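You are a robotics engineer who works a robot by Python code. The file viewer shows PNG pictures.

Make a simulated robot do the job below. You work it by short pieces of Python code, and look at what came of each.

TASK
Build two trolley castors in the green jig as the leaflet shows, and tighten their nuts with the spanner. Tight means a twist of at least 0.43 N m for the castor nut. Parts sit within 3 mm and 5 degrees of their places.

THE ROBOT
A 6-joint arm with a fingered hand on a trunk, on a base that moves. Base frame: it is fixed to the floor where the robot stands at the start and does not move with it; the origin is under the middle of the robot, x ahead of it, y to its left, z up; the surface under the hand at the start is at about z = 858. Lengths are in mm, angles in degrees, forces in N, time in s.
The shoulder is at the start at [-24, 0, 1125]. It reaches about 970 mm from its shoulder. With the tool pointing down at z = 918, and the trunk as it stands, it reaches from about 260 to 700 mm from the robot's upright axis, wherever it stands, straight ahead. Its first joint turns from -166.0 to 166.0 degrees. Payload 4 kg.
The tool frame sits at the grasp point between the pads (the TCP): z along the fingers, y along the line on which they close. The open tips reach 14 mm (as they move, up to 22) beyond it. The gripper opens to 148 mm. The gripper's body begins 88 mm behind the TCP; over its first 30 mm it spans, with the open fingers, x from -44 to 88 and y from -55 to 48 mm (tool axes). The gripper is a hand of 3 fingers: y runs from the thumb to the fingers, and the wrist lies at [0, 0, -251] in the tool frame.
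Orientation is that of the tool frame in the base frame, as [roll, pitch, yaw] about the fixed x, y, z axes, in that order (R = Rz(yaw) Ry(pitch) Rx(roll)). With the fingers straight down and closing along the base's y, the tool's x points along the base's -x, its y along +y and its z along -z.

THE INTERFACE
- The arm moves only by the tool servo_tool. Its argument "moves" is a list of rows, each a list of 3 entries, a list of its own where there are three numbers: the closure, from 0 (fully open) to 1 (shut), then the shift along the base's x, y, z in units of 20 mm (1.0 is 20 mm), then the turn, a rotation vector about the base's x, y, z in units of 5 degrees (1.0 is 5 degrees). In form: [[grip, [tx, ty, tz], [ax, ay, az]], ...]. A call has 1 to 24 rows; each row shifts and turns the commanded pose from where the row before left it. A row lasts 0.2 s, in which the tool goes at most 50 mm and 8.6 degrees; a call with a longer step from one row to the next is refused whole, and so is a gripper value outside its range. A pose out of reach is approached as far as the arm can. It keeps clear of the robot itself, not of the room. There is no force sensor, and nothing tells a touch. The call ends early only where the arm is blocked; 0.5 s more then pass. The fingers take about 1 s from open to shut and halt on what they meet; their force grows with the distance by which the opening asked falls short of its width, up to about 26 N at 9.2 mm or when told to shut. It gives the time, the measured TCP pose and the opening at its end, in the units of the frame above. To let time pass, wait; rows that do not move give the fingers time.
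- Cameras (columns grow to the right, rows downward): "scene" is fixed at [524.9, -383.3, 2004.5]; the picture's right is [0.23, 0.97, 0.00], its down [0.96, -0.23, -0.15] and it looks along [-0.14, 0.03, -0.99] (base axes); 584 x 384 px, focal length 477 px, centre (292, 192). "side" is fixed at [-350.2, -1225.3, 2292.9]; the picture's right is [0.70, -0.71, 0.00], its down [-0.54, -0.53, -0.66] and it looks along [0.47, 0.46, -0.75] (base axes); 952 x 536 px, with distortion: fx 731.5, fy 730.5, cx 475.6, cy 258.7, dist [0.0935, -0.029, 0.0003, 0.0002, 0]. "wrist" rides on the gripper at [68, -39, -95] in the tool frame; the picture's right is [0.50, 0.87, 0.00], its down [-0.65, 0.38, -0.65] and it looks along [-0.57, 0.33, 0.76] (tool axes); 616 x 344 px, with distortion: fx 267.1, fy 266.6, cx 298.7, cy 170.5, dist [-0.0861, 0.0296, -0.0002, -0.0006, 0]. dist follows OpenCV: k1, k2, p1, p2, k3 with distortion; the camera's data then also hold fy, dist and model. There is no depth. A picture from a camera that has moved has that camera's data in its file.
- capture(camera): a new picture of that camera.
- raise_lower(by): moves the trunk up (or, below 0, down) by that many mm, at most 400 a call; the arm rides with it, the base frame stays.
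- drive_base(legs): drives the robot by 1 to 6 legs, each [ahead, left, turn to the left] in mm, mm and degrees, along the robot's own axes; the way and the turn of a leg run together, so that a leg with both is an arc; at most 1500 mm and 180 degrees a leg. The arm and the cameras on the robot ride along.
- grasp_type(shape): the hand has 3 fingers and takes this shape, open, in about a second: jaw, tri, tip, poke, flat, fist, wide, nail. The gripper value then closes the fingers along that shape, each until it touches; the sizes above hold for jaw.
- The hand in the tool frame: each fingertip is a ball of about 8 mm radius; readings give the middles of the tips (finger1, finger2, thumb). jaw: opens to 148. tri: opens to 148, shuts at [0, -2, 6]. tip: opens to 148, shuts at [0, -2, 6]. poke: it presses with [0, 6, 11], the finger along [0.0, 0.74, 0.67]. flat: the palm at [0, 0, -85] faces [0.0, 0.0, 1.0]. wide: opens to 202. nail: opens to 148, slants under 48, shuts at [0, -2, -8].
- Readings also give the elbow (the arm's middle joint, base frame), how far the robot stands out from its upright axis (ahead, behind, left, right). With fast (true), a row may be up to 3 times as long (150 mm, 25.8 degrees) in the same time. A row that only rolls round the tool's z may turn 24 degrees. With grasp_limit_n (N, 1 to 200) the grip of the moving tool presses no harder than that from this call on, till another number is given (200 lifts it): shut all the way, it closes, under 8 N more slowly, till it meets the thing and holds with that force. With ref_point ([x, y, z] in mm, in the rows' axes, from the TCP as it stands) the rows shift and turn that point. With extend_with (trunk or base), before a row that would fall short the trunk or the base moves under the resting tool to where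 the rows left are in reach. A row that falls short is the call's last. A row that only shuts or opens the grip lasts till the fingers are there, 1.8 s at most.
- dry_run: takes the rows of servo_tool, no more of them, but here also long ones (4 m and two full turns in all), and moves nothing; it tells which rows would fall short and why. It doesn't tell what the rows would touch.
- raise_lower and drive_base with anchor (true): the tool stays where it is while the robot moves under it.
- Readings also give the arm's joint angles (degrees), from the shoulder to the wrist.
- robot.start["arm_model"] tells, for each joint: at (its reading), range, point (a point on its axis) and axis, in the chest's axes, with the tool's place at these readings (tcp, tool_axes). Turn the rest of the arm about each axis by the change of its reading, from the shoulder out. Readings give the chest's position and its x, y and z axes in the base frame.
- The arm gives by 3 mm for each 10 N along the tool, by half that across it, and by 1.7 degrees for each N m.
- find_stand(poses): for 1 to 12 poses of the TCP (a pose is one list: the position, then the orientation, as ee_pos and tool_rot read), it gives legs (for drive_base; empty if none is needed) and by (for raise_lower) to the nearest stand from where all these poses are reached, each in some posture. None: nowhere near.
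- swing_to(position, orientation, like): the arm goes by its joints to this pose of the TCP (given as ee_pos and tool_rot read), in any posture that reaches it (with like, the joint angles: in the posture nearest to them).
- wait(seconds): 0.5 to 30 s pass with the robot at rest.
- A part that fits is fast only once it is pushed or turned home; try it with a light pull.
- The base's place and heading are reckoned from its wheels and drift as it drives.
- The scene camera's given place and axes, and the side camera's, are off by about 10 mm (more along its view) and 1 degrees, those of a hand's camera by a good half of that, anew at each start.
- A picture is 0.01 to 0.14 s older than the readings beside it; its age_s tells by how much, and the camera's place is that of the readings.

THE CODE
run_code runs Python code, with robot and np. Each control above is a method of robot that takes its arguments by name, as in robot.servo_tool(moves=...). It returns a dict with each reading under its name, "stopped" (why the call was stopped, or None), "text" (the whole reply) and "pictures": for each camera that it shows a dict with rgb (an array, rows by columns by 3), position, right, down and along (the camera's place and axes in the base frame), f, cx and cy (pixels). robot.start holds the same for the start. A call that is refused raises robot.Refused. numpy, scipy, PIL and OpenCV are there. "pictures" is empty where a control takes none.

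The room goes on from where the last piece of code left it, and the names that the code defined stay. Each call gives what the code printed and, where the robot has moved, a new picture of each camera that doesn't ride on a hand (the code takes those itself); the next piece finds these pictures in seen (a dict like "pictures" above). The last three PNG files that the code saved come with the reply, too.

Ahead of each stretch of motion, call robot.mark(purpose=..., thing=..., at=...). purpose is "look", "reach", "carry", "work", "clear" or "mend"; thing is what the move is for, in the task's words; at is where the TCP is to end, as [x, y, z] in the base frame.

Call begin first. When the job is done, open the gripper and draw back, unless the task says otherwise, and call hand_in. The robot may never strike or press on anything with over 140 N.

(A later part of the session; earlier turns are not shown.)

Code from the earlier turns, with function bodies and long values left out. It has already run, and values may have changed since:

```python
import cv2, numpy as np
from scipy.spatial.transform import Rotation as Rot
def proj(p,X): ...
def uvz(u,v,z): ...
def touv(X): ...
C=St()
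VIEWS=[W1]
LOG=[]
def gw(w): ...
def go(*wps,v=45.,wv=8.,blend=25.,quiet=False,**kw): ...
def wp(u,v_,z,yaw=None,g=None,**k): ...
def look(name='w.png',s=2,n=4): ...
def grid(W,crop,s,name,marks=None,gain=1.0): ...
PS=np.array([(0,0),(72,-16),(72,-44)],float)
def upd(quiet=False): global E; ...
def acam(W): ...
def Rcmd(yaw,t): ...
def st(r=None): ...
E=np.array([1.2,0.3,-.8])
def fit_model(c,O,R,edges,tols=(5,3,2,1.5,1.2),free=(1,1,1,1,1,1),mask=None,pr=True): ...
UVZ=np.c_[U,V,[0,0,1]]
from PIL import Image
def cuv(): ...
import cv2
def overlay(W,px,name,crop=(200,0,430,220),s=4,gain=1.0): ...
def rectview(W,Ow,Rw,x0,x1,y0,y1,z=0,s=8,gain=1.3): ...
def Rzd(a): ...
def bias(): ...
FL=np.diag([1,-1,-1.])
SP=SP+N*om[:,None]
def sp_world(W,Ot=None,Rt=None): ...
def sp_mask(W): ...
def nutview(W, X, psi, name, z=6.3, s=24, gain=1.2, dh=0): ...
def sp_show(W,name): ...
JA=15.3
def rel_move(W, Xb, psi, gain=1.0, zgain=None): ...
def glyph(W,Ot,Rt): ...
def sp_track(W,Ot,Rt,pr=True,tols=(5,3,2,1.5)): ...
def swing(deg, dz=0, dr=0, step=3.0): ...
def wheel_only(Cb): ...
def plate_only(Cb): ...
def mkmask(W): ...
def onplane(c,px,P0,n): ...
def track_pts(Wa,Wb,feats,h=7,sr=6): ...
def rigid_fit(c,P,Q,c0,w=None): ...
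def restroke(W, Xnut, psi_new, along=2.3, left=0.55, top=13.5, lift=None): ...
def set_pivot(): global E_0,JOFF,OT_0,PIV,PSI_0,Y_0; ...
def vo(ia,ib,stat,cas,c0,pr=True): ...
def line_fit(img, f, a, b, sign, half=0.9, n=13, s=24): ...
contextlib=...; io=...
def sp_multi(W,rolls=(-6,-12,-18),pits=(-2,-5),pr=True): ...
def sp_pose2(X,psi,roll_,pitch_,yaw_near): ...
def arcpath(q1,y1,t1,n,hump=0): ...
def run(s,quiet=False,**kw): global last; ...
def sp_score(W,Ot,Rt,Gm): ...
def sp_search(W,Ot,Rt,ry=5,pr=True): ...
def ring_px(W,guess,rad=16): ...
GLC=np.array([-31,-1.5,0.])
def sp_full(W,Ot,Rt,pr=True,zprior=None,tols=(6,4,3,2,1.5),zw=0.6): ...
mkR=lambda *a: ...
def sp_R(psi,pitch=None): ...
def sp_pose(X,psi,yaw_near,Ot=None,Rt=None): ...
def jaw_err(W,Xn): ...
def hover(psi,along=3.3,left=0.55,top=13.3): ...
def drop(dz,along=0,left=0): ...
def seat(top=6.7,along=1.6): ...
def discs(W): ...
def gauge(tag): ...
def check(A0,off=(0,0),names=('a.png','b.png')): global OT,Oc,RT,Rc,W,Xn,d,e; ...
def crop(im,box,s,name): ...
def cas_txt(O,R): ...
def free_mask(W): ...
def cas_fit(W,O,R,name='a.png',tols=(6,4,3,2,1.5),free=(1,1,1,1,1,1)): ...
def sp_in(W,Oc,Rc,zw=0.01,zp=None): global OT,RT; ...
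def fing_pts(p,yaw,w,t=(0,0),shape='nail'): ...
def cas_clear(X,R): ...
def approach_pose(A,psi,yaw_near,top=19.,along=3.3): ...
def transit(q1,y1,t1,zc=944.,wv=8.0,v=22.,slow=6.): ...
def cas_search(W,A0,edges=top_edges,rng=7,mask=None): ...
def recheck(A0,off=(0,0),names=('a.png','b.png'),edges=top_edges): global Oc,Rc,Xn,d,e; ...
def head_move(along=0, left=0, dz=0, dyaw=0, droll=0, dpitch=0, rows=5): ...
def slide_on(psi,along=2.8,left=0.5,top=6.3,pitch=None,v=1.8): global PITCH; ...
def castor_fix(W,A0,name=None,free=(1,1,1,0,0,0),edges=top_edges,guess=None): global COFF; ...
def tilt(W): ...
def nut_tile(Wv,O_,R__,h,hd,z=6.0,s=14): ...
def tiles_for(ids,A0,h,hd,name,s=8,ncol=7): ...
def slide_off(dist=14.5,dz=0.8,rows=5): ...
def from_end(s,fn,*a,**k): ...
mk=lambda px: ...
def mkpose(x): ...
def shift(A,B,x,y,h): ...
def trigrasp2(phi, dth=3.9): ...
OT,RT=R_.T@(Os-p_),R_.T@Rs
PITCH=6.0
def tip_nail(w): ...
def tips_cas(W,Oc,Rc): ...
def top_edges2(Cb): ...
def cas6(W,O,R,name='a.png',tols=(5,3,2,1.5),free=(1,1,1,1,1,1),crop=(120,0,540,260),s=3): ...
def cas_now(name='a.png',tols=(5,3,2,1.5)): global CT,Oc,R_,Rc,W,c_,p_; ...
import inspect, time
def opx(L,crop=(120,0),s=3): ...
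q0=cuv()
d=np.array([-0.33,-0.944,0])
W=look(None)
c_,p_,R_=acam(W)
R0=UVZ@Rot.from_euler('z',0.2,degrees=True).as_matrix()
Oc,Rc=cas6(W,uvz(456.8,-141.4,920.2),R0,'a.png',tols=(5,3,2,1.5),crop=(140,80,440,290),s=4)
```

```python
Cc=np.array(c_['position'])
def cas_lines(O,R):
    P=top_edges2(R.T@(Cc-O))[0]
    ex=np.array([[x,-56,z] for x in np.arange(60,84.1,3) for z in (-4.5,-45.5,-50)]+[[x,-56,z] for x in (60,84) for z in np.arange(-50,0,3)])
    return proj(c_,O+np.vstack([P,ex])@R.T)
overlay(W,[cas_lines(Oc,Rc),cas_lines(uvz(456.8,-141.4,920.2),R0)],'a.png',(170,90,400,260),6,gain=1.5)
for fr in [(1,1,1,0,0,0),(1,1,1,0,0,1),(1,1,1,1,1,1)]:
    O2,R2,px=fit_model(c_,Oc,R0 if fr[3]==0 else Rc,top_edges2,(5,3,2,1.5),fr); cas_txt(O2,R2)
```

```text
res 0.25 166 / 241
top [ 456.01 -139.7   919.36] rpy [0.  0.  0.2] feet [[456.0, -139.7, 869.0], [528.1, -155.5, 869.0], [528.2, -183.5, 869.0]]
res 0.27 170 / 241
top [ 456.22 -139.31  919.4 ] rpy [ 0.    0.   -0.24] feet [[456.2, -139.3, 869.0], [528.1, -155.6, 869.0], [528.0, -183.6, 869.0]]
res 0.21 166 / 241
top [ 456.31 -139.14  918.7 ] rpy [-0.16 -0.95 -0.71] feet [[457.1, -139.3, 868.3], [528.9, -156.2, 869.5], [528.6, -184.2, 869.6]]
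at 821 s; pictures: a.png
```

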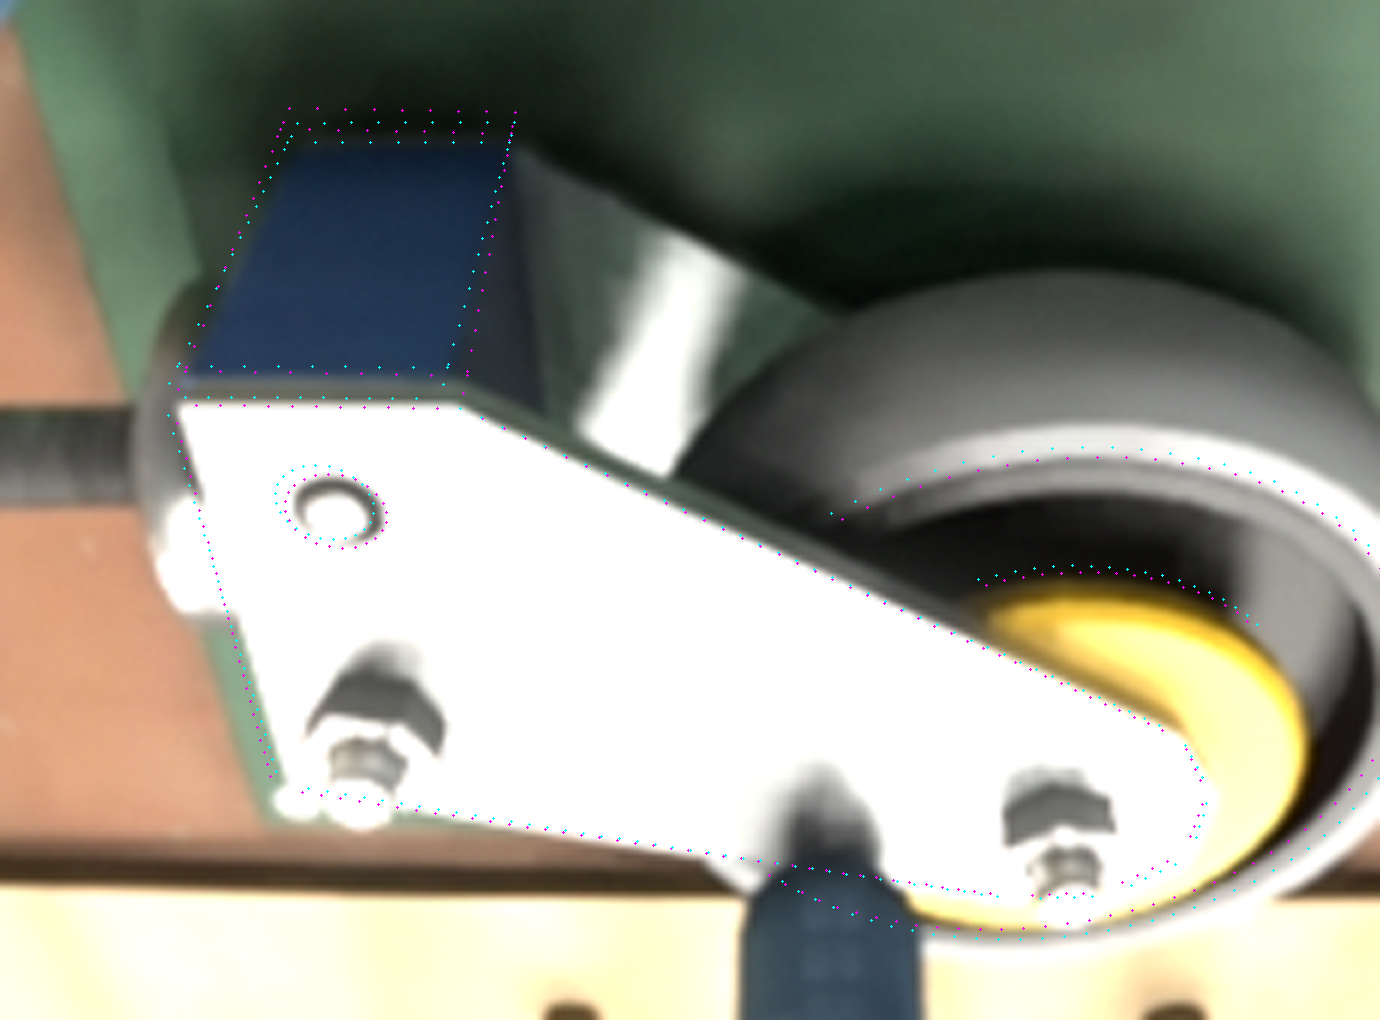

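```python
for i,(p,y,g,r) in enumerate(LOG):
    q=touv(p)
    if (q[0]>640 and q[1]<-250 and r['time']>500) or (q[0]>560 and q[1]>-30 and r['time']>740):
        print(i,'t%.0f'%r['time'],q.round(1),'yaw %.1f g %.3f'%(y,g),'meas',touv(r['ee_pos']).round(1),'w',r['width'],r['fingertips'],'J6',r['joint angles'][6])
print([ (i,round(V_['r']['time'])) for i,V_ in enumerate(VIEWS) if V_['r']['time']>560][:140])
print(PITCH,JA,OT,Rot.from_matrix(FL@RT).as_euler('xyz',degrees=True))
```

```text
323 t654 [ 665. -298.  887.] yaw -94.0 g 0.743 meas [ 668.6 -300.9  877.5] w 35.9 [[24.3, 13.2, -8.1], [-24.3, 14.2, -8.4], [0.0, -27.3, -8.1]] J6 160.9
324 t655 [ 662.4 -288.9  862.9] yaw -94.0 g 0.743 meas [ 664.9 -290.7  854.9] w 35.9 [[24.3, 13.2, -8.1], [-24.3, 14.2, -8.4], [0.0, -27.3, -8.1]] J6 161.9
325 t656 [ 662.7 -290.7  855.9] yaw -94.0 g 0.743 meas [ 665.8 -292.3  849.9] w 36.7 [[24.3, 13.2, -8.1], [-24.3, 14.2, -8.4], [0.0, -27.3, -8.1]] J6 161.7
326 t657 [ 662.7 -290.7  855.9] yaw -94.0 g 1.000 meas [ 665.2 -292.2  849.4] w 22.1 [[16.7, 9.1, -9.0], [-14.6, 8.3, -8.7], [0.7, -19.1, -8.3]] J6 161.6
327 t658 [ 662.7 -290.7  854.9] yaw -94.0 g 1.000 meas [ 664.5 -293.2  850.9] w 9.9 [[7.7, 5.1, -7.4], [-5.8, 3.5, -7.0], [-0.4, -21.2, -7.5]] J6 161.5
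328 t659 [ 662.7 -290.7  865.9] yaw -94.0 g 1.000 meas [ 663.3 -292.8  858.1] w 8.6 [[7.1, 5.2, -8.0], [-5.4, 3.3, -8.0], [0.8, -20.0, -7.5]] J6 161.7
405 t786 [616.1  24.7 865.7] yaw 237.0 g 1.000 meas [615.4  24.9 863.9] w 0.0 [[-3.4, 5.1, -9.8], [-8.7, 0.1, -7.7], [0.3, -7.8, -8.5]] J6 -130.2
406 t787 [616.1  24.7 859.7] yaw 237.0 g 1.000 meas [615.6  25.3 859.9] w 0.0 [[-3.4, 5.1, -9.8], [-8.7, 0.1, -7.7], [0.3, -7.8, -8.5]] J6 -130.1
407 t789 [616.1  24.7 884.7] yaw 237.0 g 0.700 meas [614.1  24.6 884.3] w 46.3 [[26.1, 14.4, -8.7], [-26.1, 14.7, -8.1], [-0.1, -34.7, -9.0]] J6 -130.3
408 t792 [610.1  38.7 861.2] yaw 237.0 g 0.700 meas [607.2  39.3 861.1] w 42.5 [[26.1, 14.4, -8.7], [-26.1, 14.7, -8.1], [-0.1, -30.5, -6.7]] J6 -128.3
409 t795 [596.6  44.  874.7] yaw 237.0 g 0.486 meas [593.7  44.9 877.3] w 74.2 [[39.2, 22.8, 5.4], [-40.2, 23.4, 6.4], [0.2, -43.8, 5.7]] J6 -127.0
410 t798 [596.6  44.  906.7] yaw 237.0 g 0.000 meas [593.6  45.  907. ] w 147.9 [[70.8, 41.0, 5.7], [-70.9, 41.0, 6.1], [-0.2, -82.2, 5.9]] J6 -127.6
[(255, 562), (256, 587), (257, 595), (258, 600), (259, 602), (260, 604), (261, 606), (262, 610), (263, 611), (264, 613), (265, 618), (266, 644), (267, 652), (268, 652), (269, 654), (270, 655), (271, 657), (272, 658), (273, 659), (274, 662), (275, 667), (276, 668), (277, 669), (278, 670), (279, 671), (280, 672), (281, 673), (282, 674), (283, 676), (284, 677), (285, 678), (286, 680), (287, 682), (288, 684), (289, 686), (290, 688), (291, 690), (292, 694), (293, 696), (294, 698), (295, 699), (296, 701), (297, 706), (298, 708), (299, 709), (300, 710), (301, 711), (302, 712), (303, 713), (304, 714), (305, 715), (306, 717), (307, 718), (308, 719), (309, 720), (310, 721), (311, 722), (312, 723), (313, 724), (314, 724), (315, 724), (316, 725), (317, 726),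 (318, 729), (319, 732), (320, 734), (321, 738), (322, 740), (323, 743), (324, 744), (325, 748), (326, 749), (327, 751), (328, 758), (329, 758), (330, 758), (331, 759), (332, 760), (333, 761), (334, 762), (335, 763), (336, 765), (337, 767), (338, 769), (339, 770), (340, 772), (341, 774), (342, 775), (343, 780), (344, 781), (345, 782), (346, 786), (347, 789), (348, 791), (349, 795), (350, 796), (351, 798), (352, 800), (353, 801), (354, 805), (355, 806), (356, 806), (357, 806), (358, 806), (359, 808), (360, 810), (361, 813), (362, 817), (363, 819), (364, 821)]
6.0 15.3 [31.65192787 16.06821549 -6.03403428] [ -0.69055457  -1.80545201 -37.75842608]
at 821 s; pictures: none, as the robot has not moved
```

```python
for i,(p,y,g,r) in enumerate(LOG):
    if 326<=i<=404: print(i,'t%.0f'%r['time'],touv(p).round(1),'yaw %.1f g %.2f'%(y,g),'meas',touv(r['ee_pos']).round(1),'w',r['width'],r['fingertips'],'J6',r['joint angles'][6])
ims=[cv2.resize(VIEWS[i]['rgb'],None,fx=1,fy=1) for i in (270,271,272,273,274,290,292,293,294,296)]
Image.fromarray(np.vstack([np.hstack(ims[k:k+2]) for k in range(0,10,2)])).save('a.png')
```

```text
3.2, -9.1], [0.1, -19.5, -7.7]] J6 -134.6
352 t701 [ 492.8 -231.2  936.7] yaw 254.7 g 1.00 meas [ 488.9 -161.9  939.3] w 7.6 [[6.3, 2.9, -8.9], [-5.2, 3.2, -9.1], [0.1, -19.5, -7.7]] J6 -173.7
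353 t706 [ 493.9 -231.   940. ] yaw 74.7 g 1.00 meas [ 495.8 -232.   940.6] w 7.6 [[6.3, 2.9, -8.9], [-5.2, 3.2, -9.1], [0.1, -19.5, -7.7]] J6 9.3
354 t708 [ 491.4 -231.   923.7] yaw 74.7 g 1.00 meas [ 491.6 -228.6  923.4] w 7.6 [[6.3, 2.9, -8.9], [-5.2, 3.2, -9.1], [0.1, -19.5, -7.7]] J6 10.2
355 t709 [ 491.4 -231.   923.7] yaw 74.7 g 0.80 meas [ 491.5 -228.5  923.5] w 30.3 [[20.6, 12.4, -7.4], [-19.8, 11.6, -8.3], [0.4, -23.9, -7.5]] J6 10.1
356 t710 [ 488.2 -231.9  920. ] yaw 77.5 g 0.78 meas [ 490.1 -232.5  920.6] w 31.5 [[21.5, 11.7, -7.7], [-20.4, 11.8, -8.2], [0.3, -23.6, -7.9]] J6 -4.5
357 t711 [ 486.4 -230.4  916.6] yaw 77.5 g 0.78 meas [ 487.3 -229.5  916.9] w 31.5 [[21.5, 11.7, -7.7], [-20.4, 11.8, -8.2], [0.3, -23.6, -7.9]] J6 -4.1
358 t712 [ 486.4 -230.4  916.6] yaw 77.5 g 1.00 meas [ 487.7 -229.5  917.1] w 17.9 [[10.8, 7.1, -6.8], [-15.9, 9.2, -8.1], [0.1, -21.1, -8.2]] J6 -4.1
359 t714 [ 486.4 -230.4  922.6] yaw 77.5 g 1.00 meas [ 490.1 -230.2  921.8] w 12.3 [[2.6, 6.2, -10.9], [-9.6, 6.3, -11.4], [-0.2, -17.8, -8.2]] J6 -4.0
360 t715 [ 486.4 -230.4  927.6] yaw 77.5 g 1.00 meas [ 490.  -229.2  927. ] w 11.5 [[2.8, 6.0, -10.1], [-9.6, 6.3, -11.4], [-0.2, -17.8, -8.2]] J6 -4.0
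361 t716 [ 486.4 -230.4  947.6] yaw 77.5 g 1.00 meas [ 488.6 -229.6  947.5] w 11.4 [[2.8, 6.0, -10.1], [-9.6, 6.3, -11.4], [-0.2, -17.8, -8.2]] J6 -3.8
362 t718 [ 457.2 -205.   937.3] yaw 78.0 g 1.00 meas [ 456.6 -204.8  936.9] w 11.6 [[3.4, 5.5, -10.2], [-8.8, 5.7, -10.8], [-0.2, -17.8, -8.2]] J6 18.5
363 t719 [ 462.  -205.7  931.9] yaw 77.8 g 1.00 meas [ 461.2 -204.5  930.6] w 11.6 [[3.4, 5.5, -10.2], [-8.8, 5.7, -10.8], [-0.2, -17.8, -8.2]] J6 19.6
364 t720 [ 462.2 -205.7  928.9] yaw 77.8 g 1.00 meas [ 461.9 -205.5  926. ] w 11.5 [[3.4, 5.5, -10.2], [-9.4, 4.9, -11.0], [-0.2, -17.8, -8.2]] J6 19.5
365 t721 [ 461.6 -203.3  926.1] yaw 77.8 g 1.00 meas [ 461.2 -202.8  925.4] w 11.5 [[3.4, 5.5, -10.2], [-9.4, 4.9, -11.0], [-0.2, -17.8, -8.2]] J6 20.2
366 t722 [ 462.4 -204.4  926.1] yaw 77.8 g 1.00 meas [ 461.8 -204.1  925.6] w 11.5 [[3.4, 5.5, -10.2], [-9.4, 4.9, -11.0], [-0.2, -17.8, -8.2]] J6 19.9
367 t723 [ 463.3 -204.5  926.1] yaw 77.8 g 1.00 meas [ 462.6 -205.   925.1] w 11.5 [[3.4, 5.5, -10.2], [-9.4, 4.9, -11.0], [-0.2, -17.8, -8.2]] J6 19.9
368 t724 [ 463.3 -204.5  923.3] yaw 77.8 g 1.00 meas [ 463.7 -205.6  922.9] w 11.1 [[3.1, 5.9, -8.3], [-9.4, 4.9, -11.0], [-0.2, -17.8, -8.2]] J6 19.9
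369 t724 [ 461.7 -204.8  923.3] yaw 77.8 g 1.00 meas [ 463.6 -203.9  924.3] w 11.1 [[3.1, 5.9, -8.3], [-9.4, 4.9, -11.0], [-0.2, -17.8, -8.2]] J6 20.0
370 t725 [ 462.1 -206.5  923.3] yaw 77.8 g 1.00 meas [ 462.1 -205.7  923.4] w 11.1 [[3.1, 5.9, -8.3], [-9.4, 4.9, -11.0], [-0.2, -17.8, -8.2]] J6 19.8
371 t726 [ 462.4 -206.6  923.6] yaw 77.6 g 1.00 meas [ 463.8 -206.8  922.1] w 11.1 [[3.1, 5.9, -8.3], [-9.4, 4.9, -11.0], [-0.2, -17.8, -8.2]] J6 27.0
372 t729 [ 403.1 -179.3  923.9] yaw 17.6 g 1.00 meas [ 403.  -178.3  924.7] w 8.6 [[2.1, 8.1, -8.6], [-9.4, 8.0, -9.2], [-0.3, -16.4, -7.9]] J6 72.3
373 t732 [ 437.4 -203.6  923.9] yaw 55.6 g 1.00 meas [ 436.7 -203.2  924.2] w 8.5 [[1.2, 6.6, -8.6], [-9.4, 8.0, -9.2], [-0.3, -16.4, -7.9]] J6 43.1
374 t733 [ 445.6 -205.4  923.9] yaw 63.1 g 1.00 meas [ 445.1 -204.6  924.8] w 8.5 [[1.2, 6.6, -8.6], [-9.4, 8.0, -9.2], [-0.3, -16.4, -7.9]] J6 37.4
375 t734 [ 448.3 -205.8  923.9] yaw 65.5 g 1.00 meas [ 449.4 -205.4  923.2] w 8.6 [[1.2, 6.6, -8.6], [-10.0, 7.5, -9.3], [0.2, -16.3, -9.1]] J6 36.2
376 t738 [ 485.3 -228.6  920.1] yaw 76.0 g 1.00 meas [ 484.6 -229.   921.9] w 7.9 [[3.8, 6.2, -6.7], [-8.7, 3.6, -10.1], [-0.4, -16.9, -7.1]] J6 15.2
377 t739 [ 485.3 -228.6  920.1] yaw 76.0 g 0.80 meas [ 485.3 -231.5  921.5] w 29.8 [[18.8, 10.5, -9.2], [-20.2, 10.7, -8.7], [0.5, -22.6, -7.6]] J6 15.1
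378 t740 [ 486.2 -225.1  915.5] yaw 77.8 g 0.79 meas [ 485.7 -226.2  914.5] w 30.8 [[22.4, 13.2, -6.5], [-20.2, 10.7, -8.7], [0.2, -24.3, -8.2]] J6 -3.1
379 t741 [ 486.6 -222.8  914.9] yaw 81.0 g 0.82 meas [ 487.5 -222.5  913.9] w 25.2 [[11.5, 7.5, -12.9], [-9.8, 6.8, -13.4], [0.0, -17.6, -9.3]] J6 -5.7
380 t742 [ 486.6 -222.8  914.9] yaw 81.0 g 1.00 meas [ 487.7 -223.   914.2] w 17.4 [[10.8, 6.8, -7.2], [-14.8, 8.7, -8.2], [-0.3, -18.8, -7.3]] J6 -5.9
381 t743 [ 486.6 -222.8  914.9] yaw 81.0 g 1.00 meas [ 487.7 -222.9  913.8] w 8.1 [[5.2, 1.8, -11.9], [-6.8, 3.4, -12.6], [0.7, -9.2, -10.8]] J6 -5.7
382 t745 [ 487.  -228.8  910.9] yaw 81.0 g 1.00 meas [ 485.3 -228.8  910.4] w 0.0 [[3.8, 1.6, -9.9], [-5.6, 0.5, -8.3], [-0.4, -7.5, -9.4]] J6 -6.6
383 t748 [ 487.  -228.8  912.9] yaw 81.0 g 0.84 meas [ 486.  -229.9  912.3] w 23.2 [[17.2, 9.6, -9.5], [-16.4, 9.8, -8.4], [0.4, -20.4, -8.3]] J6 -7.1
384 t749 [ 486.9 -232.1  916.7] yaw 86.0 g 0.81 meas [ 485.5 -232.7  916.4] w 29.3 [[21.0, 13.3, -7.2], [-19.8, 11.0, -7.4], [-0.4, -22.5, -8.6]] J6 -12.2
385 t750 [ 486.9 -232.1  916.7] yaw 86.0 g 1.00 meas [ 485.6 -232.7  916.4] w 17.8 [[9.0, 5.7, -8.1], [-14.6, 9.8, -8.2], [0.3, -21.0, -8.4]] J6 -12.1
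386 t756 [ 465.4 -110.4  945. ] yaw 214.2 g 1.00 meas [ 462.4 -110.   944.2] w 12.1 [[3.9, 4.5, -9.8], [-8.9, 4.7, -11.6], [-0.1, -18.4, -7.8]] J6 -118.7
387 t758 [459.4 -76.6 935.7] yaw 249.8 g 1.00 meas [459.9 -76.  934.6] w 12.0 [[3.9, 4.5, -9.8], [-8.9, 4.7, -11.6], [-0.1, -18.4, -7.8]] J6 -164.4
388 t758 [458.7 -75.5 930.8] yaw 248.7 g 1.00 meas [457.9 -74.1 929.9] w 11.9 [[4.5, 5.0, -8.7], [-8.9, 4.7, -11.6], [-0.1, -18.4, -7.8]] J6 -165.7
389 t759 [459.2 -75.4 928.2] yaw 248.7 g 1.00 meas [457.3 -75.1 926.3] w 11.9 [[4.5, 5.0, -8.7], [-8.9, 4.7, -11.6], [-0.1, -18.4, -7.8]] J6 -166.0
390 t760 [453.5 -75.9 926.1] yaw 253.9 g 1.00 meas [452.8 -76.2 925. ] w 11.4 [[3.0, 5.0, -9.1], [-9.5, 5.8, -11.1], [-0.1, -18.4, -7.8]] J6 -165.8
391 t761 [454.6 -75.2 924.9] yaw 253.9 g 1.00 meas [453.7 -75.2 923.3] w 11.5 [[3.0, 5.0, -9.1], [-9.5, 5.8, -11.1], [-0.1, -18.4, -7.8]] J6 -165.7
392 t762 [454.5 -74.7 924.9] yaw 255.2 g 1.00 meas [452.1 -74.9 922.8] w 11.2 [[3.0, 5.0, -9.1], [-9.5, 5.8, -11.1], [-0.1, -18.4, -7.8]] J6 -166.8
393 t763 [454.8 -75.7 924.9] yaw 255.2 g 1.00 meas [453.8 -74.5 924.5] w 11.6 [[5.0, 5.2, -9.5], [-9.5, 5.8, -11.1], [-0.1, -18.4, -7.8]] J6 -167.1
394 t765 [453.5 -75.5 924.1] yaw 253.7 g 1.00 meas [453.5 -74.2 924.8] w 11.7 [[5.0, 5.2, -9.5], [-9.5, 5.8, -11.1], [-0.1, -18.4, -7.8]] J6 -165.7
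395 t767 [450.6 -76.1 922.9] yaw 256.3 g 1.00 meas [449.1 -74.7 922.5] w 11.7 [[2.6, 4.9, -10.4], [-7.6, 5.7, -11.0], [-0.1, -18.4, -7.8]] J6 -170.0
396 t769 [449.6 -63.6 922.4] yaw 255.0 g 1.00 meas [446.8 -63.7 920.3] w 11.7 [[2.6, 4.9, -10.4], [-9.0, 6.0, -11.1], [-0.1, -18.4, -7.8]] J6 -163.1
397 t770 [452.  -62.3 921.4] yaw 255.1 g 1.00 meas [450.3 -61.4 922.1] w 11.7 [[2.6, 4.9, -10.4], [-9.0, 6.0, -11.1], [-0.1, -18.4, -7.8]] J6 -172.3
398 t772 [454.6 -76.6 919.1] yaw 255.0 g 1.00 meas [451.3 -75.8 919.3] w 11.7 [[2.6, 4.9, -10.4], [-9.0, 6.0, -11.1], [-0.1, -18.4, -7.8]] J6 -170.8
399 t774 [468.  -77.1 919.1] yaw 243.0 g 1.00 meas [461.2 -75.8 917.6] w 11.7 [[2.7, 7.6, -10.0], [-7.9, 8.6, -11.6], [0.3, -15.5, -8.6]] J6 -153.0
400 t775 [459.3 -76.4 919.9] yaw 250.8 g 1.00 meas [456.7 -76.3 920.2] w 12.2 [[3.1, 7.4, -9.9], [-9.2, 7.4, -9.7], [0.4, -16.5, -8.6]] J6 -163.9
401 t777 [456.9 -62.1 920.7] yaw 250.8 g 1.00 meas [455.9 -61.6 918.6] w 12.6 [[3.7, 4.6, -9.8], [-9.8, 7.8, -10.2], [-0.5, -17.9, -8.9]] J6 -160.0
402 t780 [546.2 -95.  936.5] yaw 236.6 g 1.00 meas [543.1 -93.1 939.4] w 4.3 [[-5.7, 5.7, -12.8], [-9.3, 0.0, -11.1], [0.4, -8.8, -12.7]] J6 -154.2
403 t781 [548.4 -93.  937.1] yaw 236.6 g 1.00 meas [545.1 -92.1 939.8] w 0.0 [[-3.8, 5.6, -10.8], [-8.7, 0.1, -7.7], [0.4, -8.2, -10.1]] J6 -157.2
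404 t782 [546.1 -88.5 947.1] yaw 236.6 g 1.00 meas [543.6 -87.2 946.6] w 0.0 [[-3.8, 5.6, -10.8], [-8.7, 0.1, -7.7], [0.4, -8.2, -10.1]] J6 -155.5
at 821 s; pictures: a.png
```

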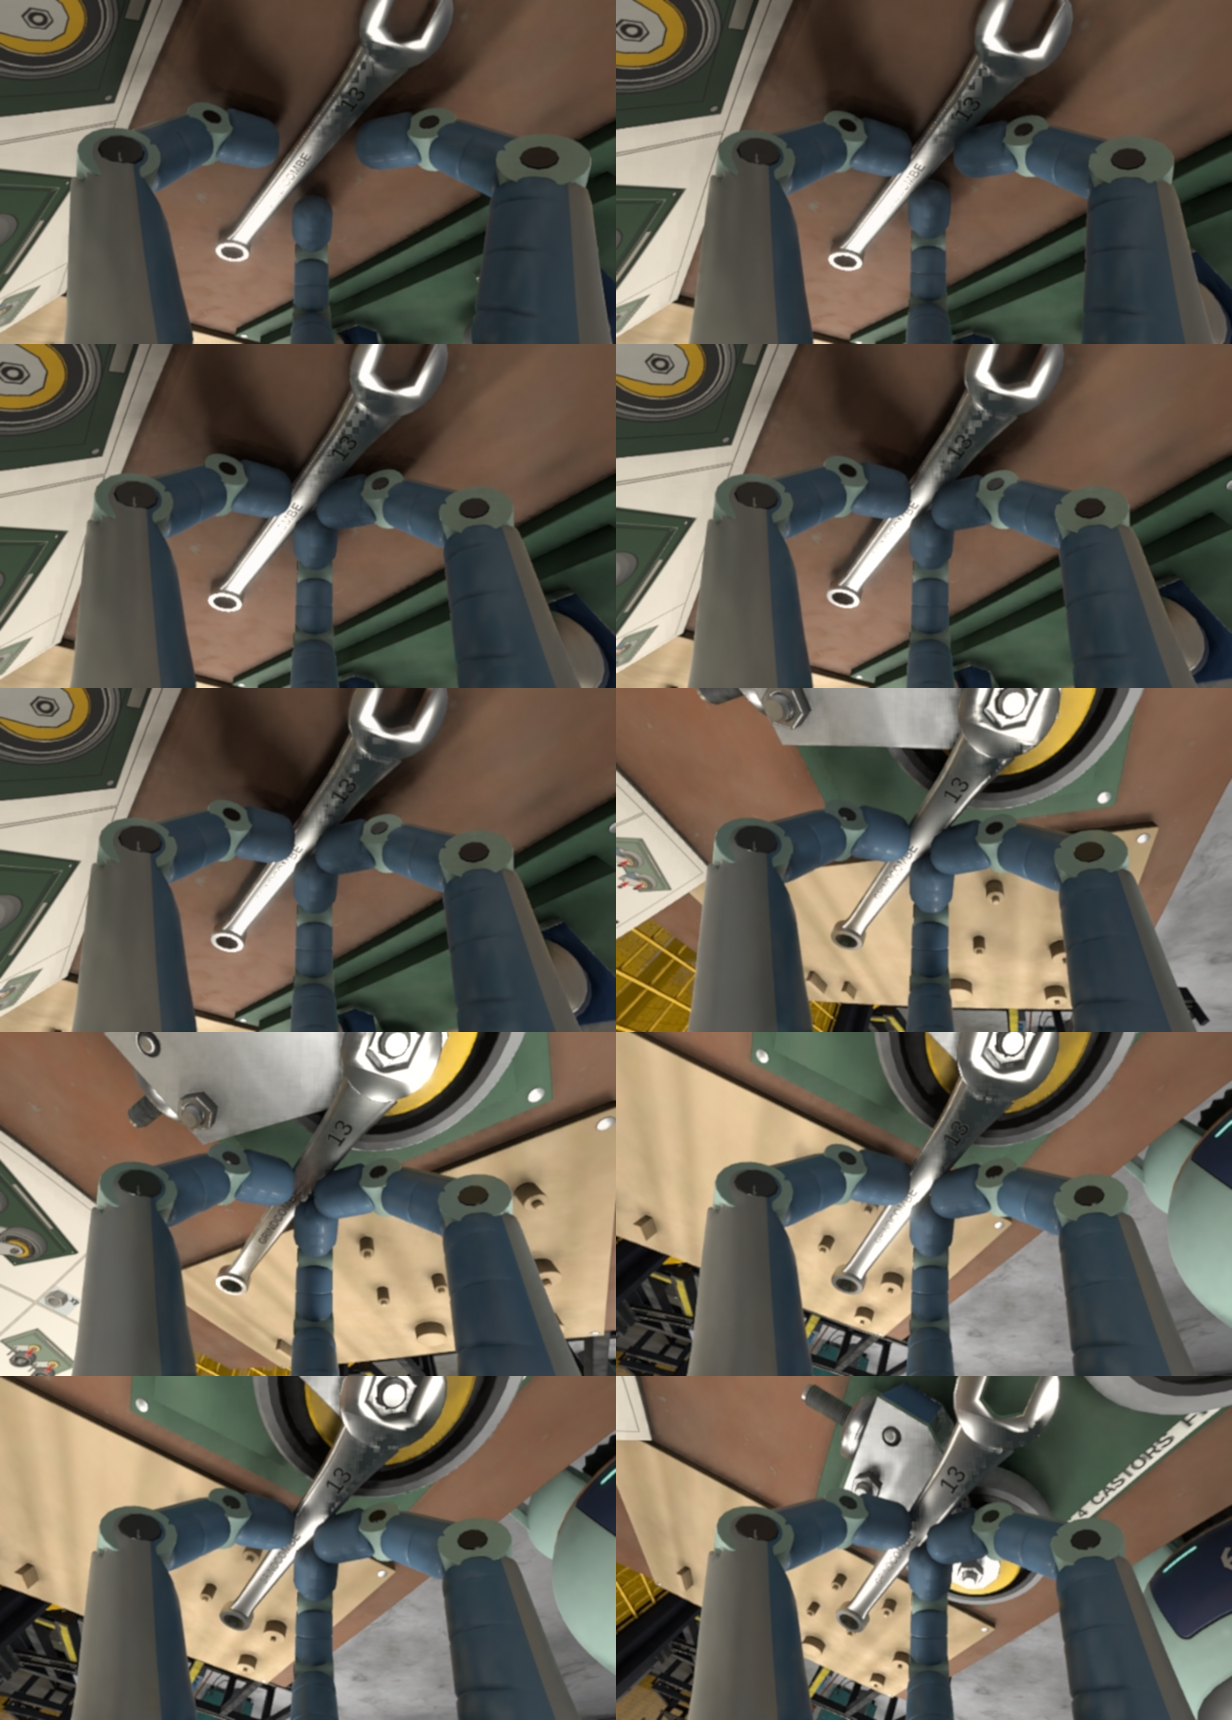

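```python
q0=cuv()
robot.mark(purpose="clear",thing="left castor",at=list(uvz(505,-170,975)))
go(wp(q0[0],q0[1]+2,950,v=8,b=6,g=gw(140)),wp(505,-170,975,232,g=gw(148),v=16,t=np.zeros(2)))
last=robot.grasp_type(shape='nail'); C.g=0.0; st()
W=look('w.png'); upd(); c_,p_,R_=acam(W)
O2,R2,px=fit_model(c_,uvz(456.8,-141.4,920.2),R0,top_edges2,(5,3,2,1.5),(1,1,1,1,1,1)); cas_txt(O2,R2)
O3,R3,px3=fit_model(c_,uvz(456.8,-141.4,920.2),R0,top_edges2,(5,3,2,1.5),(1,1,1,0,0,1)); cas_txt(O3,R3)
overlay(W,[px,px3],'a.png',(180,0,480,200),4)
```

```text
t822.7 uvz [ 502.4 -169.   976.4] err [-2.6  1.   1.4] yaw 232.0 rerr [-0.58  0.4  -0.  ] w 146.1 J6 -145.5 tips [[70.9, 41.3, 5.9], [-70.6, 41.1, 5.2], [0.3, -81.4, 6.1]]
t823.6 uvz [ 502.2 -169.4  976.3] err [-2.8  0.6  1.3] yaw 232.0 rerr [-0.49  0.36 -0.  ] w 146.1 J6 -145.7 tips [[70.9, 41.3, 5.9], [-70.6, 41.1, 5.2], [0.3, -81.4, 6.1]]
view 365
true [ 502.41 -168.51  976.  ] E [-2.59  1.49  1.  ] cam-ee [ 0.4  1.7 -0.6] rot [-0.61  0.24 -0.05]
res 0.21 217 / 238
top [ 456.34 -140.07  920.14] rpy [ 1.04 -0.42 -0.06] feet [[456.7, -139.2, 869.8], [528.7, -155.2, 870.0], [528.7, -183.2, 869.5]]
res 0.23 178 / 238
top [ 456.54 -139.89  920.37] rpy [ 0.    0.   -0.34] feet [[456.5, -139.9, 870.0], [528.4, -156.3, 870.0], [528.3, -184.3, 870.0]]
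at 824 s; pictures: scene, side, w.png, a.png
```

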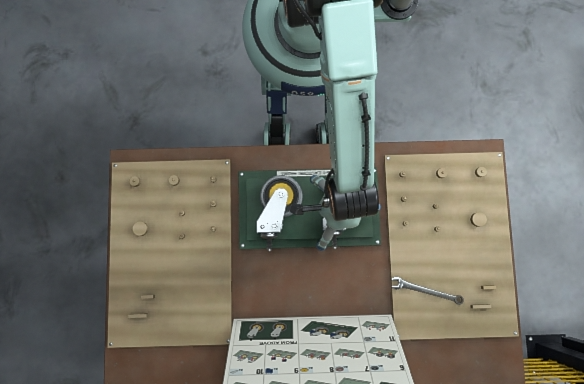

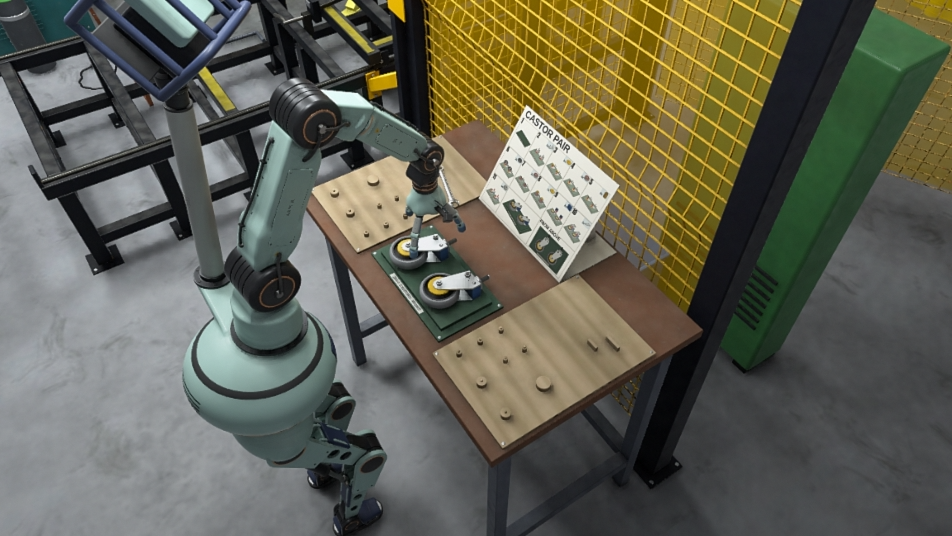

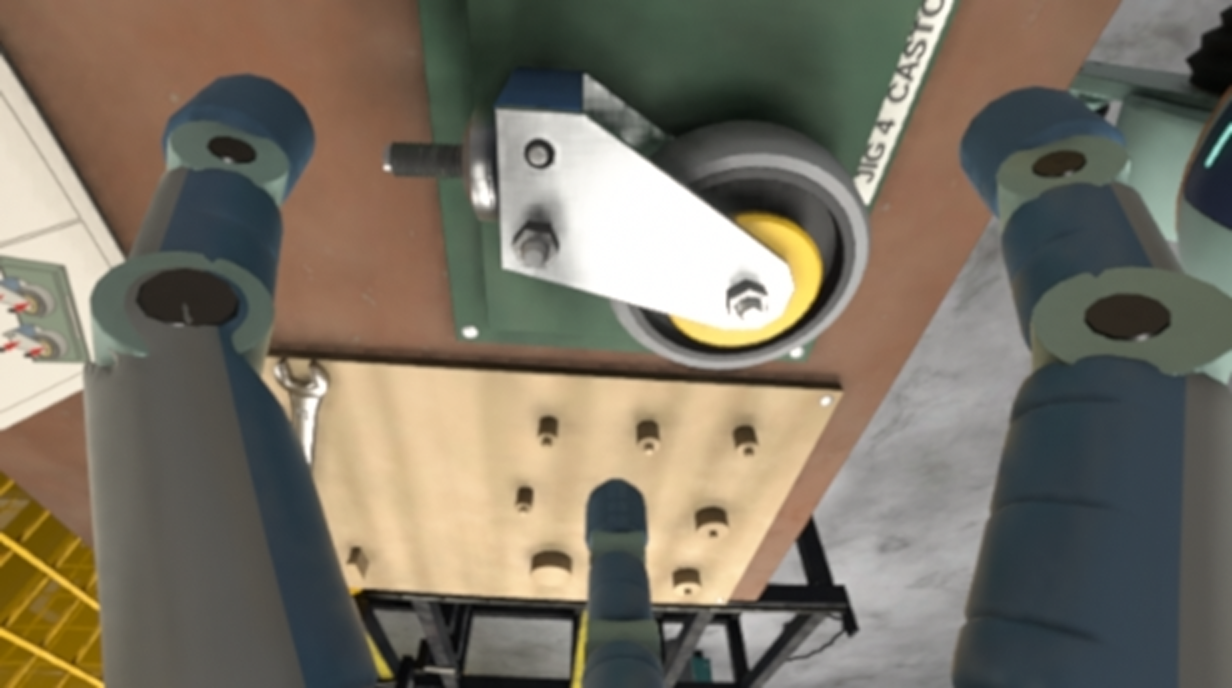

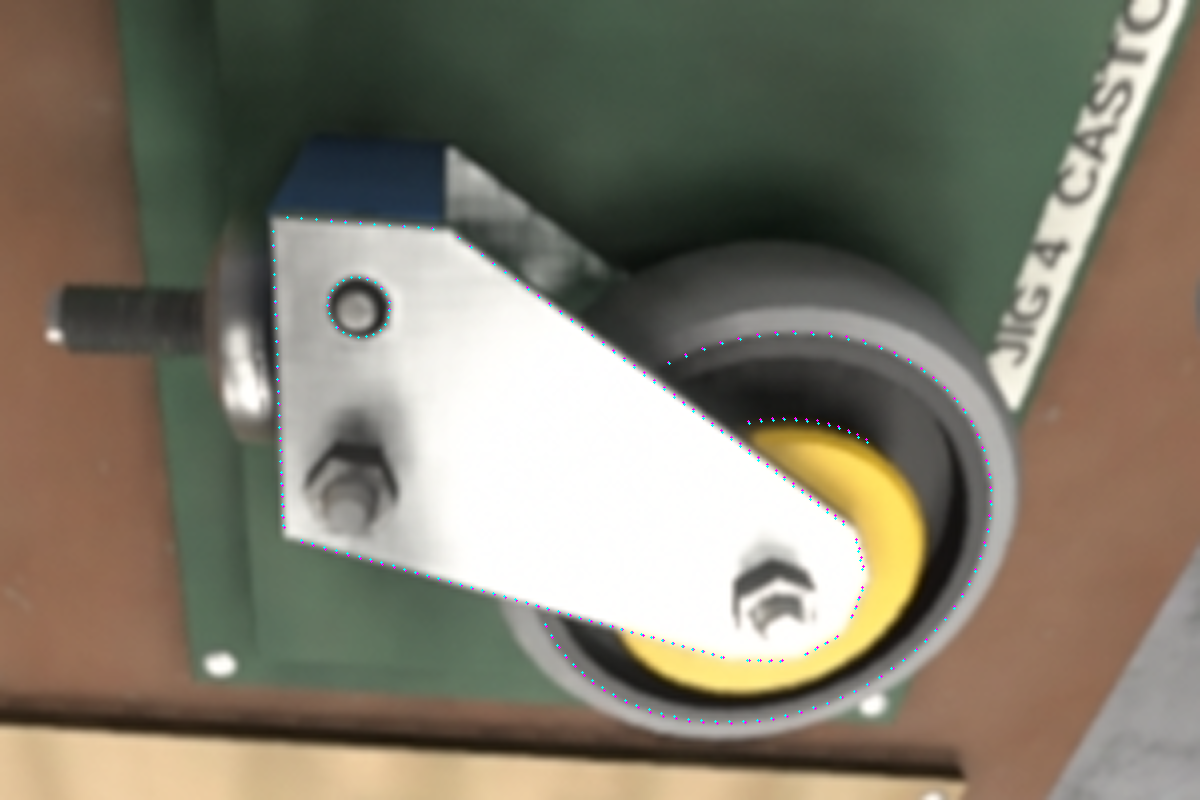

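```python
POSES={365:(O3,R3)}
def ntile(Wv,O_,R__,h,hd=None,z=6.0,s=14,gam=1.0):
    Wg=dict(Wv); Wg['rgb']=(255*(Wv['rgb']/255.)**gam).astype(np.uint8)
    im,f=rectview(Wg,O_+R__@np.r_[h,0],R__,-13,13,-13,13,z=z,s=s,gain=1.0)
    for a in range(0,360,10):
        x=np.radians(a); r0=10.5 if a%30 else 9.3
        cv2.line(im,f((r0*np.cos(x),r0*np.sin(x))),f((11.3*np.cos(x),11.3*np.sin(x))),(0,255,255) if a%60 else (255,0,0),1,cv2.LINE_AA)
    if hd is not None:
        a=np.radians(np.arange(7)*60+hd);cv2.polylines(im,[np.array([f((7.5*np.cos(x),7.5*np.sin(x))) for x in a])],False,(255,0,255),1,cv2.LINE_AA)
    return im
def refit(i,O,rpy):
    Wv=VIEWS[i]; buf=io.StringIO()
    with contextlib.redirect_stdout(buf): return cas6(Wv,uvz(*O),UVZ@Rot.from_euler('xyz',rpy,degrees=True).as_matrix(),None,tols=(2,1.5))
POSES[359]=refit(359,[517.13,-114.84,926.02],[0.01,-.21,-56.07]);POSES[360]=refit(360,[517.49,-113.8,926.16],[1.34,.28,-55.53]);POSES[363]=refit(363,[460.05,-138.72,926.4],[8.52,-1.68,-8.28])
ids=[359,360,363,365]
Image.fromarray(np.vstack([np.hstack([ntile(VIEWS[i],*POSES[i],h,s=12,gam=1.3) for i in ids]) for h in PS[:2]])).save('a.png')
print([VIEWS[i]['r']['time'] for i in ids])
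```

```text
[808.1, 809.6, 818.9, 823.6]
at 824 s; pictures: a.png
```

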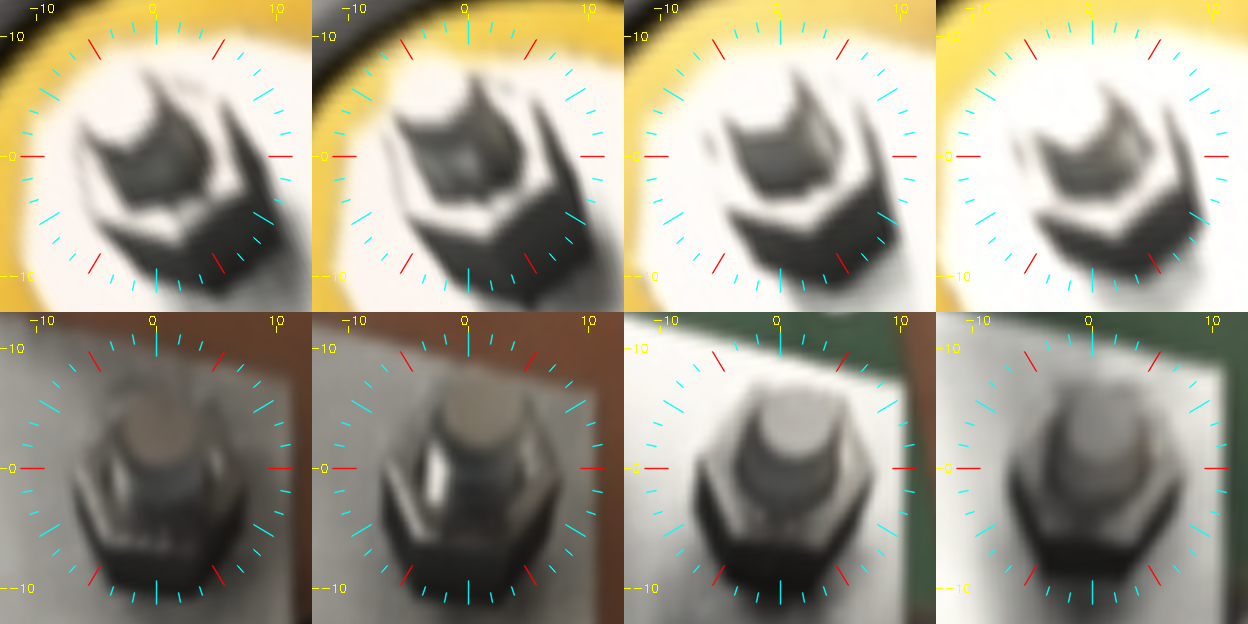

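```python
robot.mark(purpose="reach",thing="spanner",at=list(uvz(674,38,890)))
go(wp(620,-30,960,240,g=0.55,v=42,b=50),wp(674,38,890,243,g=0.743,v=30),grasp_limit_n=5)
W=look('w.png'); upd(); c_,p_,R_=acam(W)
print(SP.shape, SP[:,2].min(), SP[:,2].max())
```

```text
t825.7 uvz [672.7  40.9 888.7] err [-1.3  2.9 -1.3] yaw 243.0 rerr [-0.26  0.17  0.3 ] w 47.8 J6 -139.6 tips [[24.3, 14.4, -8.3], [-24.0, 14.5, -7.8], [-0.1, -29.4, -7.0]]
view 366
true [673.55  41.05 888.68] E [-0.45  3.05 -1.32] cam-ee [ 1.8  0.2 -0. ] rot [-0.26  0.02  0.16]
(112, 3) -0.4 4.3
at 826 s; pictures: scene, side, w.png
```

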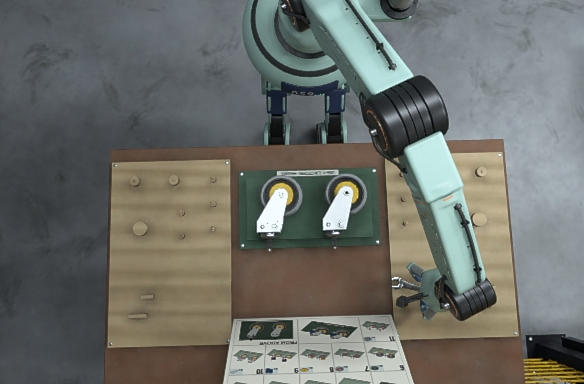

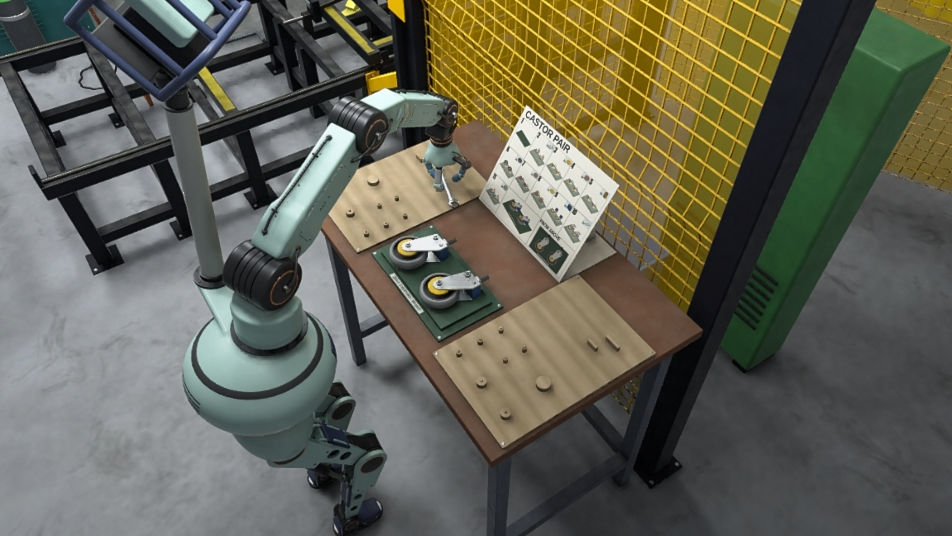

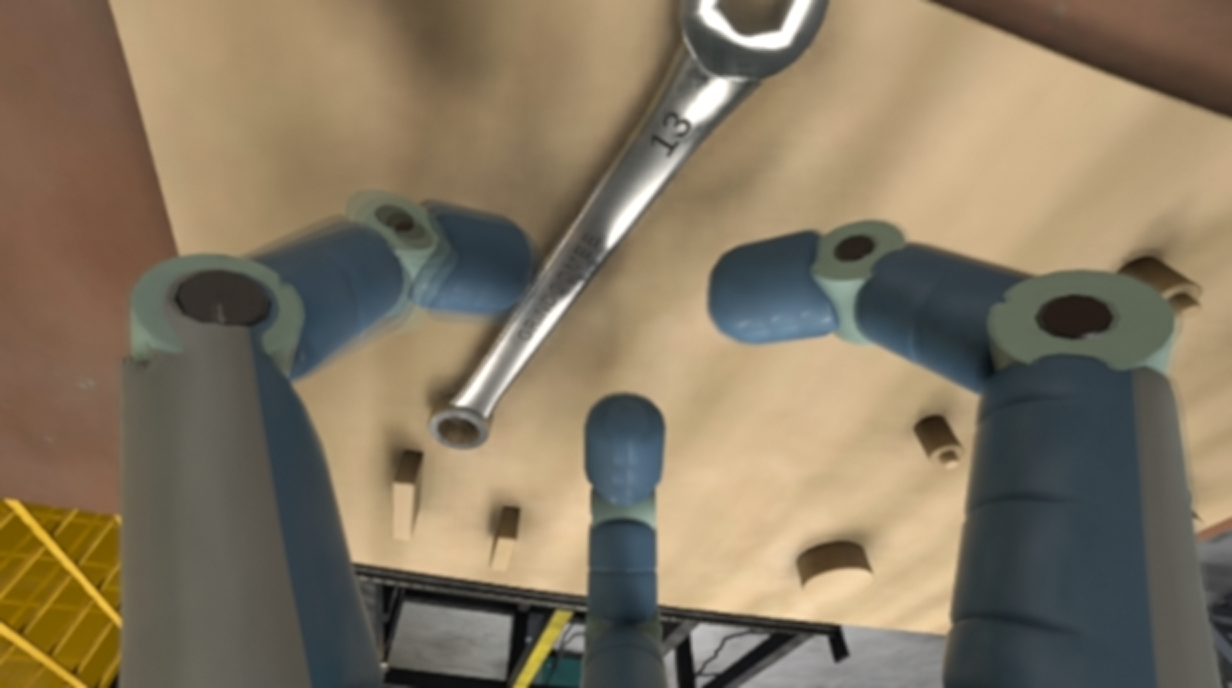

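```python
W=look(None); c_,p_,R_=acam(W)
from scipy.optimize import least_squares
def ff(x):
    R=UVZ@Rzd(x[2]); O=uvz(x[0],x[1],x[3])
    return np.r_[proj(c_,O+R@[-150,0.2,4.3])-[229.5,213.5],proj(c_,O+R@GLC)-[335.3,66.5],(x[3]-860.5)*.5]
r=least_squares(ff,[662,-22,255,860.5]); print(r.x,r.fun,GLC)
Os=uvz(r.x[0],r.x[1],r.x[3]); Rs=UVZ@Rzd(r.x[2])
OT,RT=R_.T@(Os-p_),R_.T@Rs
OT,RT=sp_full(W,OT,RT,zw=0.3)
Os,Rs=sp_world(W); print(touv(Os).round(2),Rot.from_matrix(UVZ.T@Rs).as_euler('xyz',degrees=True).round(2),'grip',touv(Os+Rs@[-62,-.9,.5]).round(2))
overlay(W,[proj(c_,Os+SP@Rs.T)],'a.png',(190,0,440,240),4)
# the earlier pick for comparison
W0=VIEWS[270]; c0,p0,R0_=acam(W0)
o0,r0=sp_search(W0,np.array([62,-5,-4.]),FL@Rzd(0)); o0,r0=sp_full(W0,o0,r0,zw=0.3); print(touv(p0+R0_@o0).round(2),Rot.from_matrix(UVZ.T@R0_@r0).as_euler('xyz',degrees=True).round(2))
```

```text
view 367
[666.01671969 -23.25802284 253.42316302 860.15232291] [-0.03415624  0.08654137  0.02194072 -0.03171616 -0.17383855] [-31.   -1.5   0. ]
jaw [64.54 -9.94 27.15] rpy [ 0.97  0.21 -1.37] grip [  2.53 -10.51  26.44] ring [-85.4  -13.66  22.3 ] area 185 glyph 0.87 [-0.01  0.02]
[666.33 -23.97 861.83] [ 1.0300e+00 -5.0000e-02 -1.0646e+02] grip [683.03  35.75 862.27]
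jaw [63.55 -8.96 -6.74] rpy [ 4.27 -2.47  1.44] grip [ 1.63 -6.47 -4.5 ] ring [-86.45  -5.07  -4.57] glyph (array([ 2.3289967 , -0.36284933]), np.float32(0.901818))
jaw [64.16 -5.39  0.42] rpy [ 0.09  0.15 -0.2 ] grip [ 2.16 -4.71 -0.24] ring [-85.83  -6.11  -4.27] area 188 glyph 0.97 [ 0.01 -0.02]
[ 678.91 -352.7   853.82] [  0.32   0.25 -82.43]
at 826 s; pictures: a.png
```

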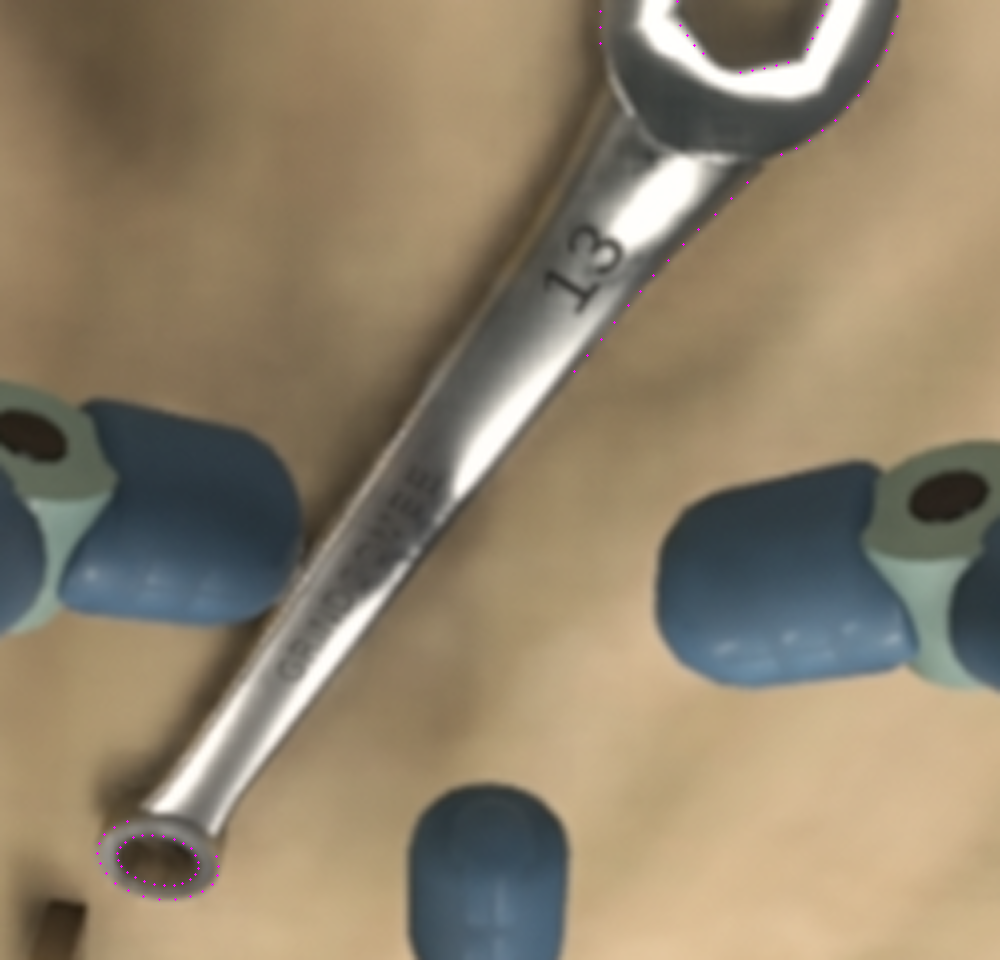

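```python
yw=253.5-11.75; G=np.array([682.9,36.0,858.5])
Rh=Rcmd(yw,np.zeros(2)).as_matrix()
q=G-touv(Rh@[0,-5.5,0])-np.array([E[0]-0.5,E[1]-1,-0.5]); print(q)
robot.mark(purpose="reach",thing="spanner",at=list(uvz(*q)))
go(wp(q[0],q[1],872,yw,v=9,b=5),wp(*q,v=5))
W=look(None); upd(); c_,p_,R_=acam(W)
OT,RT=R_.T@(Os-p_),R_.T@Rs
OT,RT=sp_search(W,OT,RT); OT,RT=sp_full(W,OT,RT,zw=0.3)
Os,Rs=sp_world(W); print(touv(Os).round(2),Rot.from_matrix(UVZ.T@Rs).as_euler('xyz',degrees=True).round(2),'grip',touv(Os+Rs@[-62,-.9,.5]).round(2))
overlay(W,[proj(c_,Os+SP@Rs.T)],'a.png',(170,0,470,290),3)
```

```text
[678.58035526  35.51045525 859.        ]
t827.4 uvz [676.6  35.5 858.1] err [-1.9  0.  -0.9] yaw 241.8 rerr [-0.36  0.21  0.25] w 38.3 J6 -138.8 tips [[23.2, 13.9, -8.6], [-23.4, 12.7, -8.3], [0.4, -27.5, -7.5]]
view 368
true [677.4   36.8  857.71] E [-1.18  1.29 -1.29] cam-ee [ 1.5  2.5 -0.8] rot [-0.33  0.15  0.19]
jaw [60.03 -8.88 -3.81] rpy [1.16 0.26 1.09] grip [-1.94 -6.79 -4.57] ring [-89.92  -6.13  -8.78] glyph (array([ 2.5       , -2.34576621]), np.float32(0.8949589))
jaw [60.86 -7.07  1.04] rpy [4.71 1.58 5.52] grip [-0.73 -0.18 -1.09] ring [-88.25   7.49  -7.39] area 358 glyph 0.79 [ 0.72 -0.65]
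[667.09 -23.6  857.04] [   4.63    1.23 -100.79] grip [677.78  37.46 858.79]
at 827 s; pictures: scene, side, a.png
```

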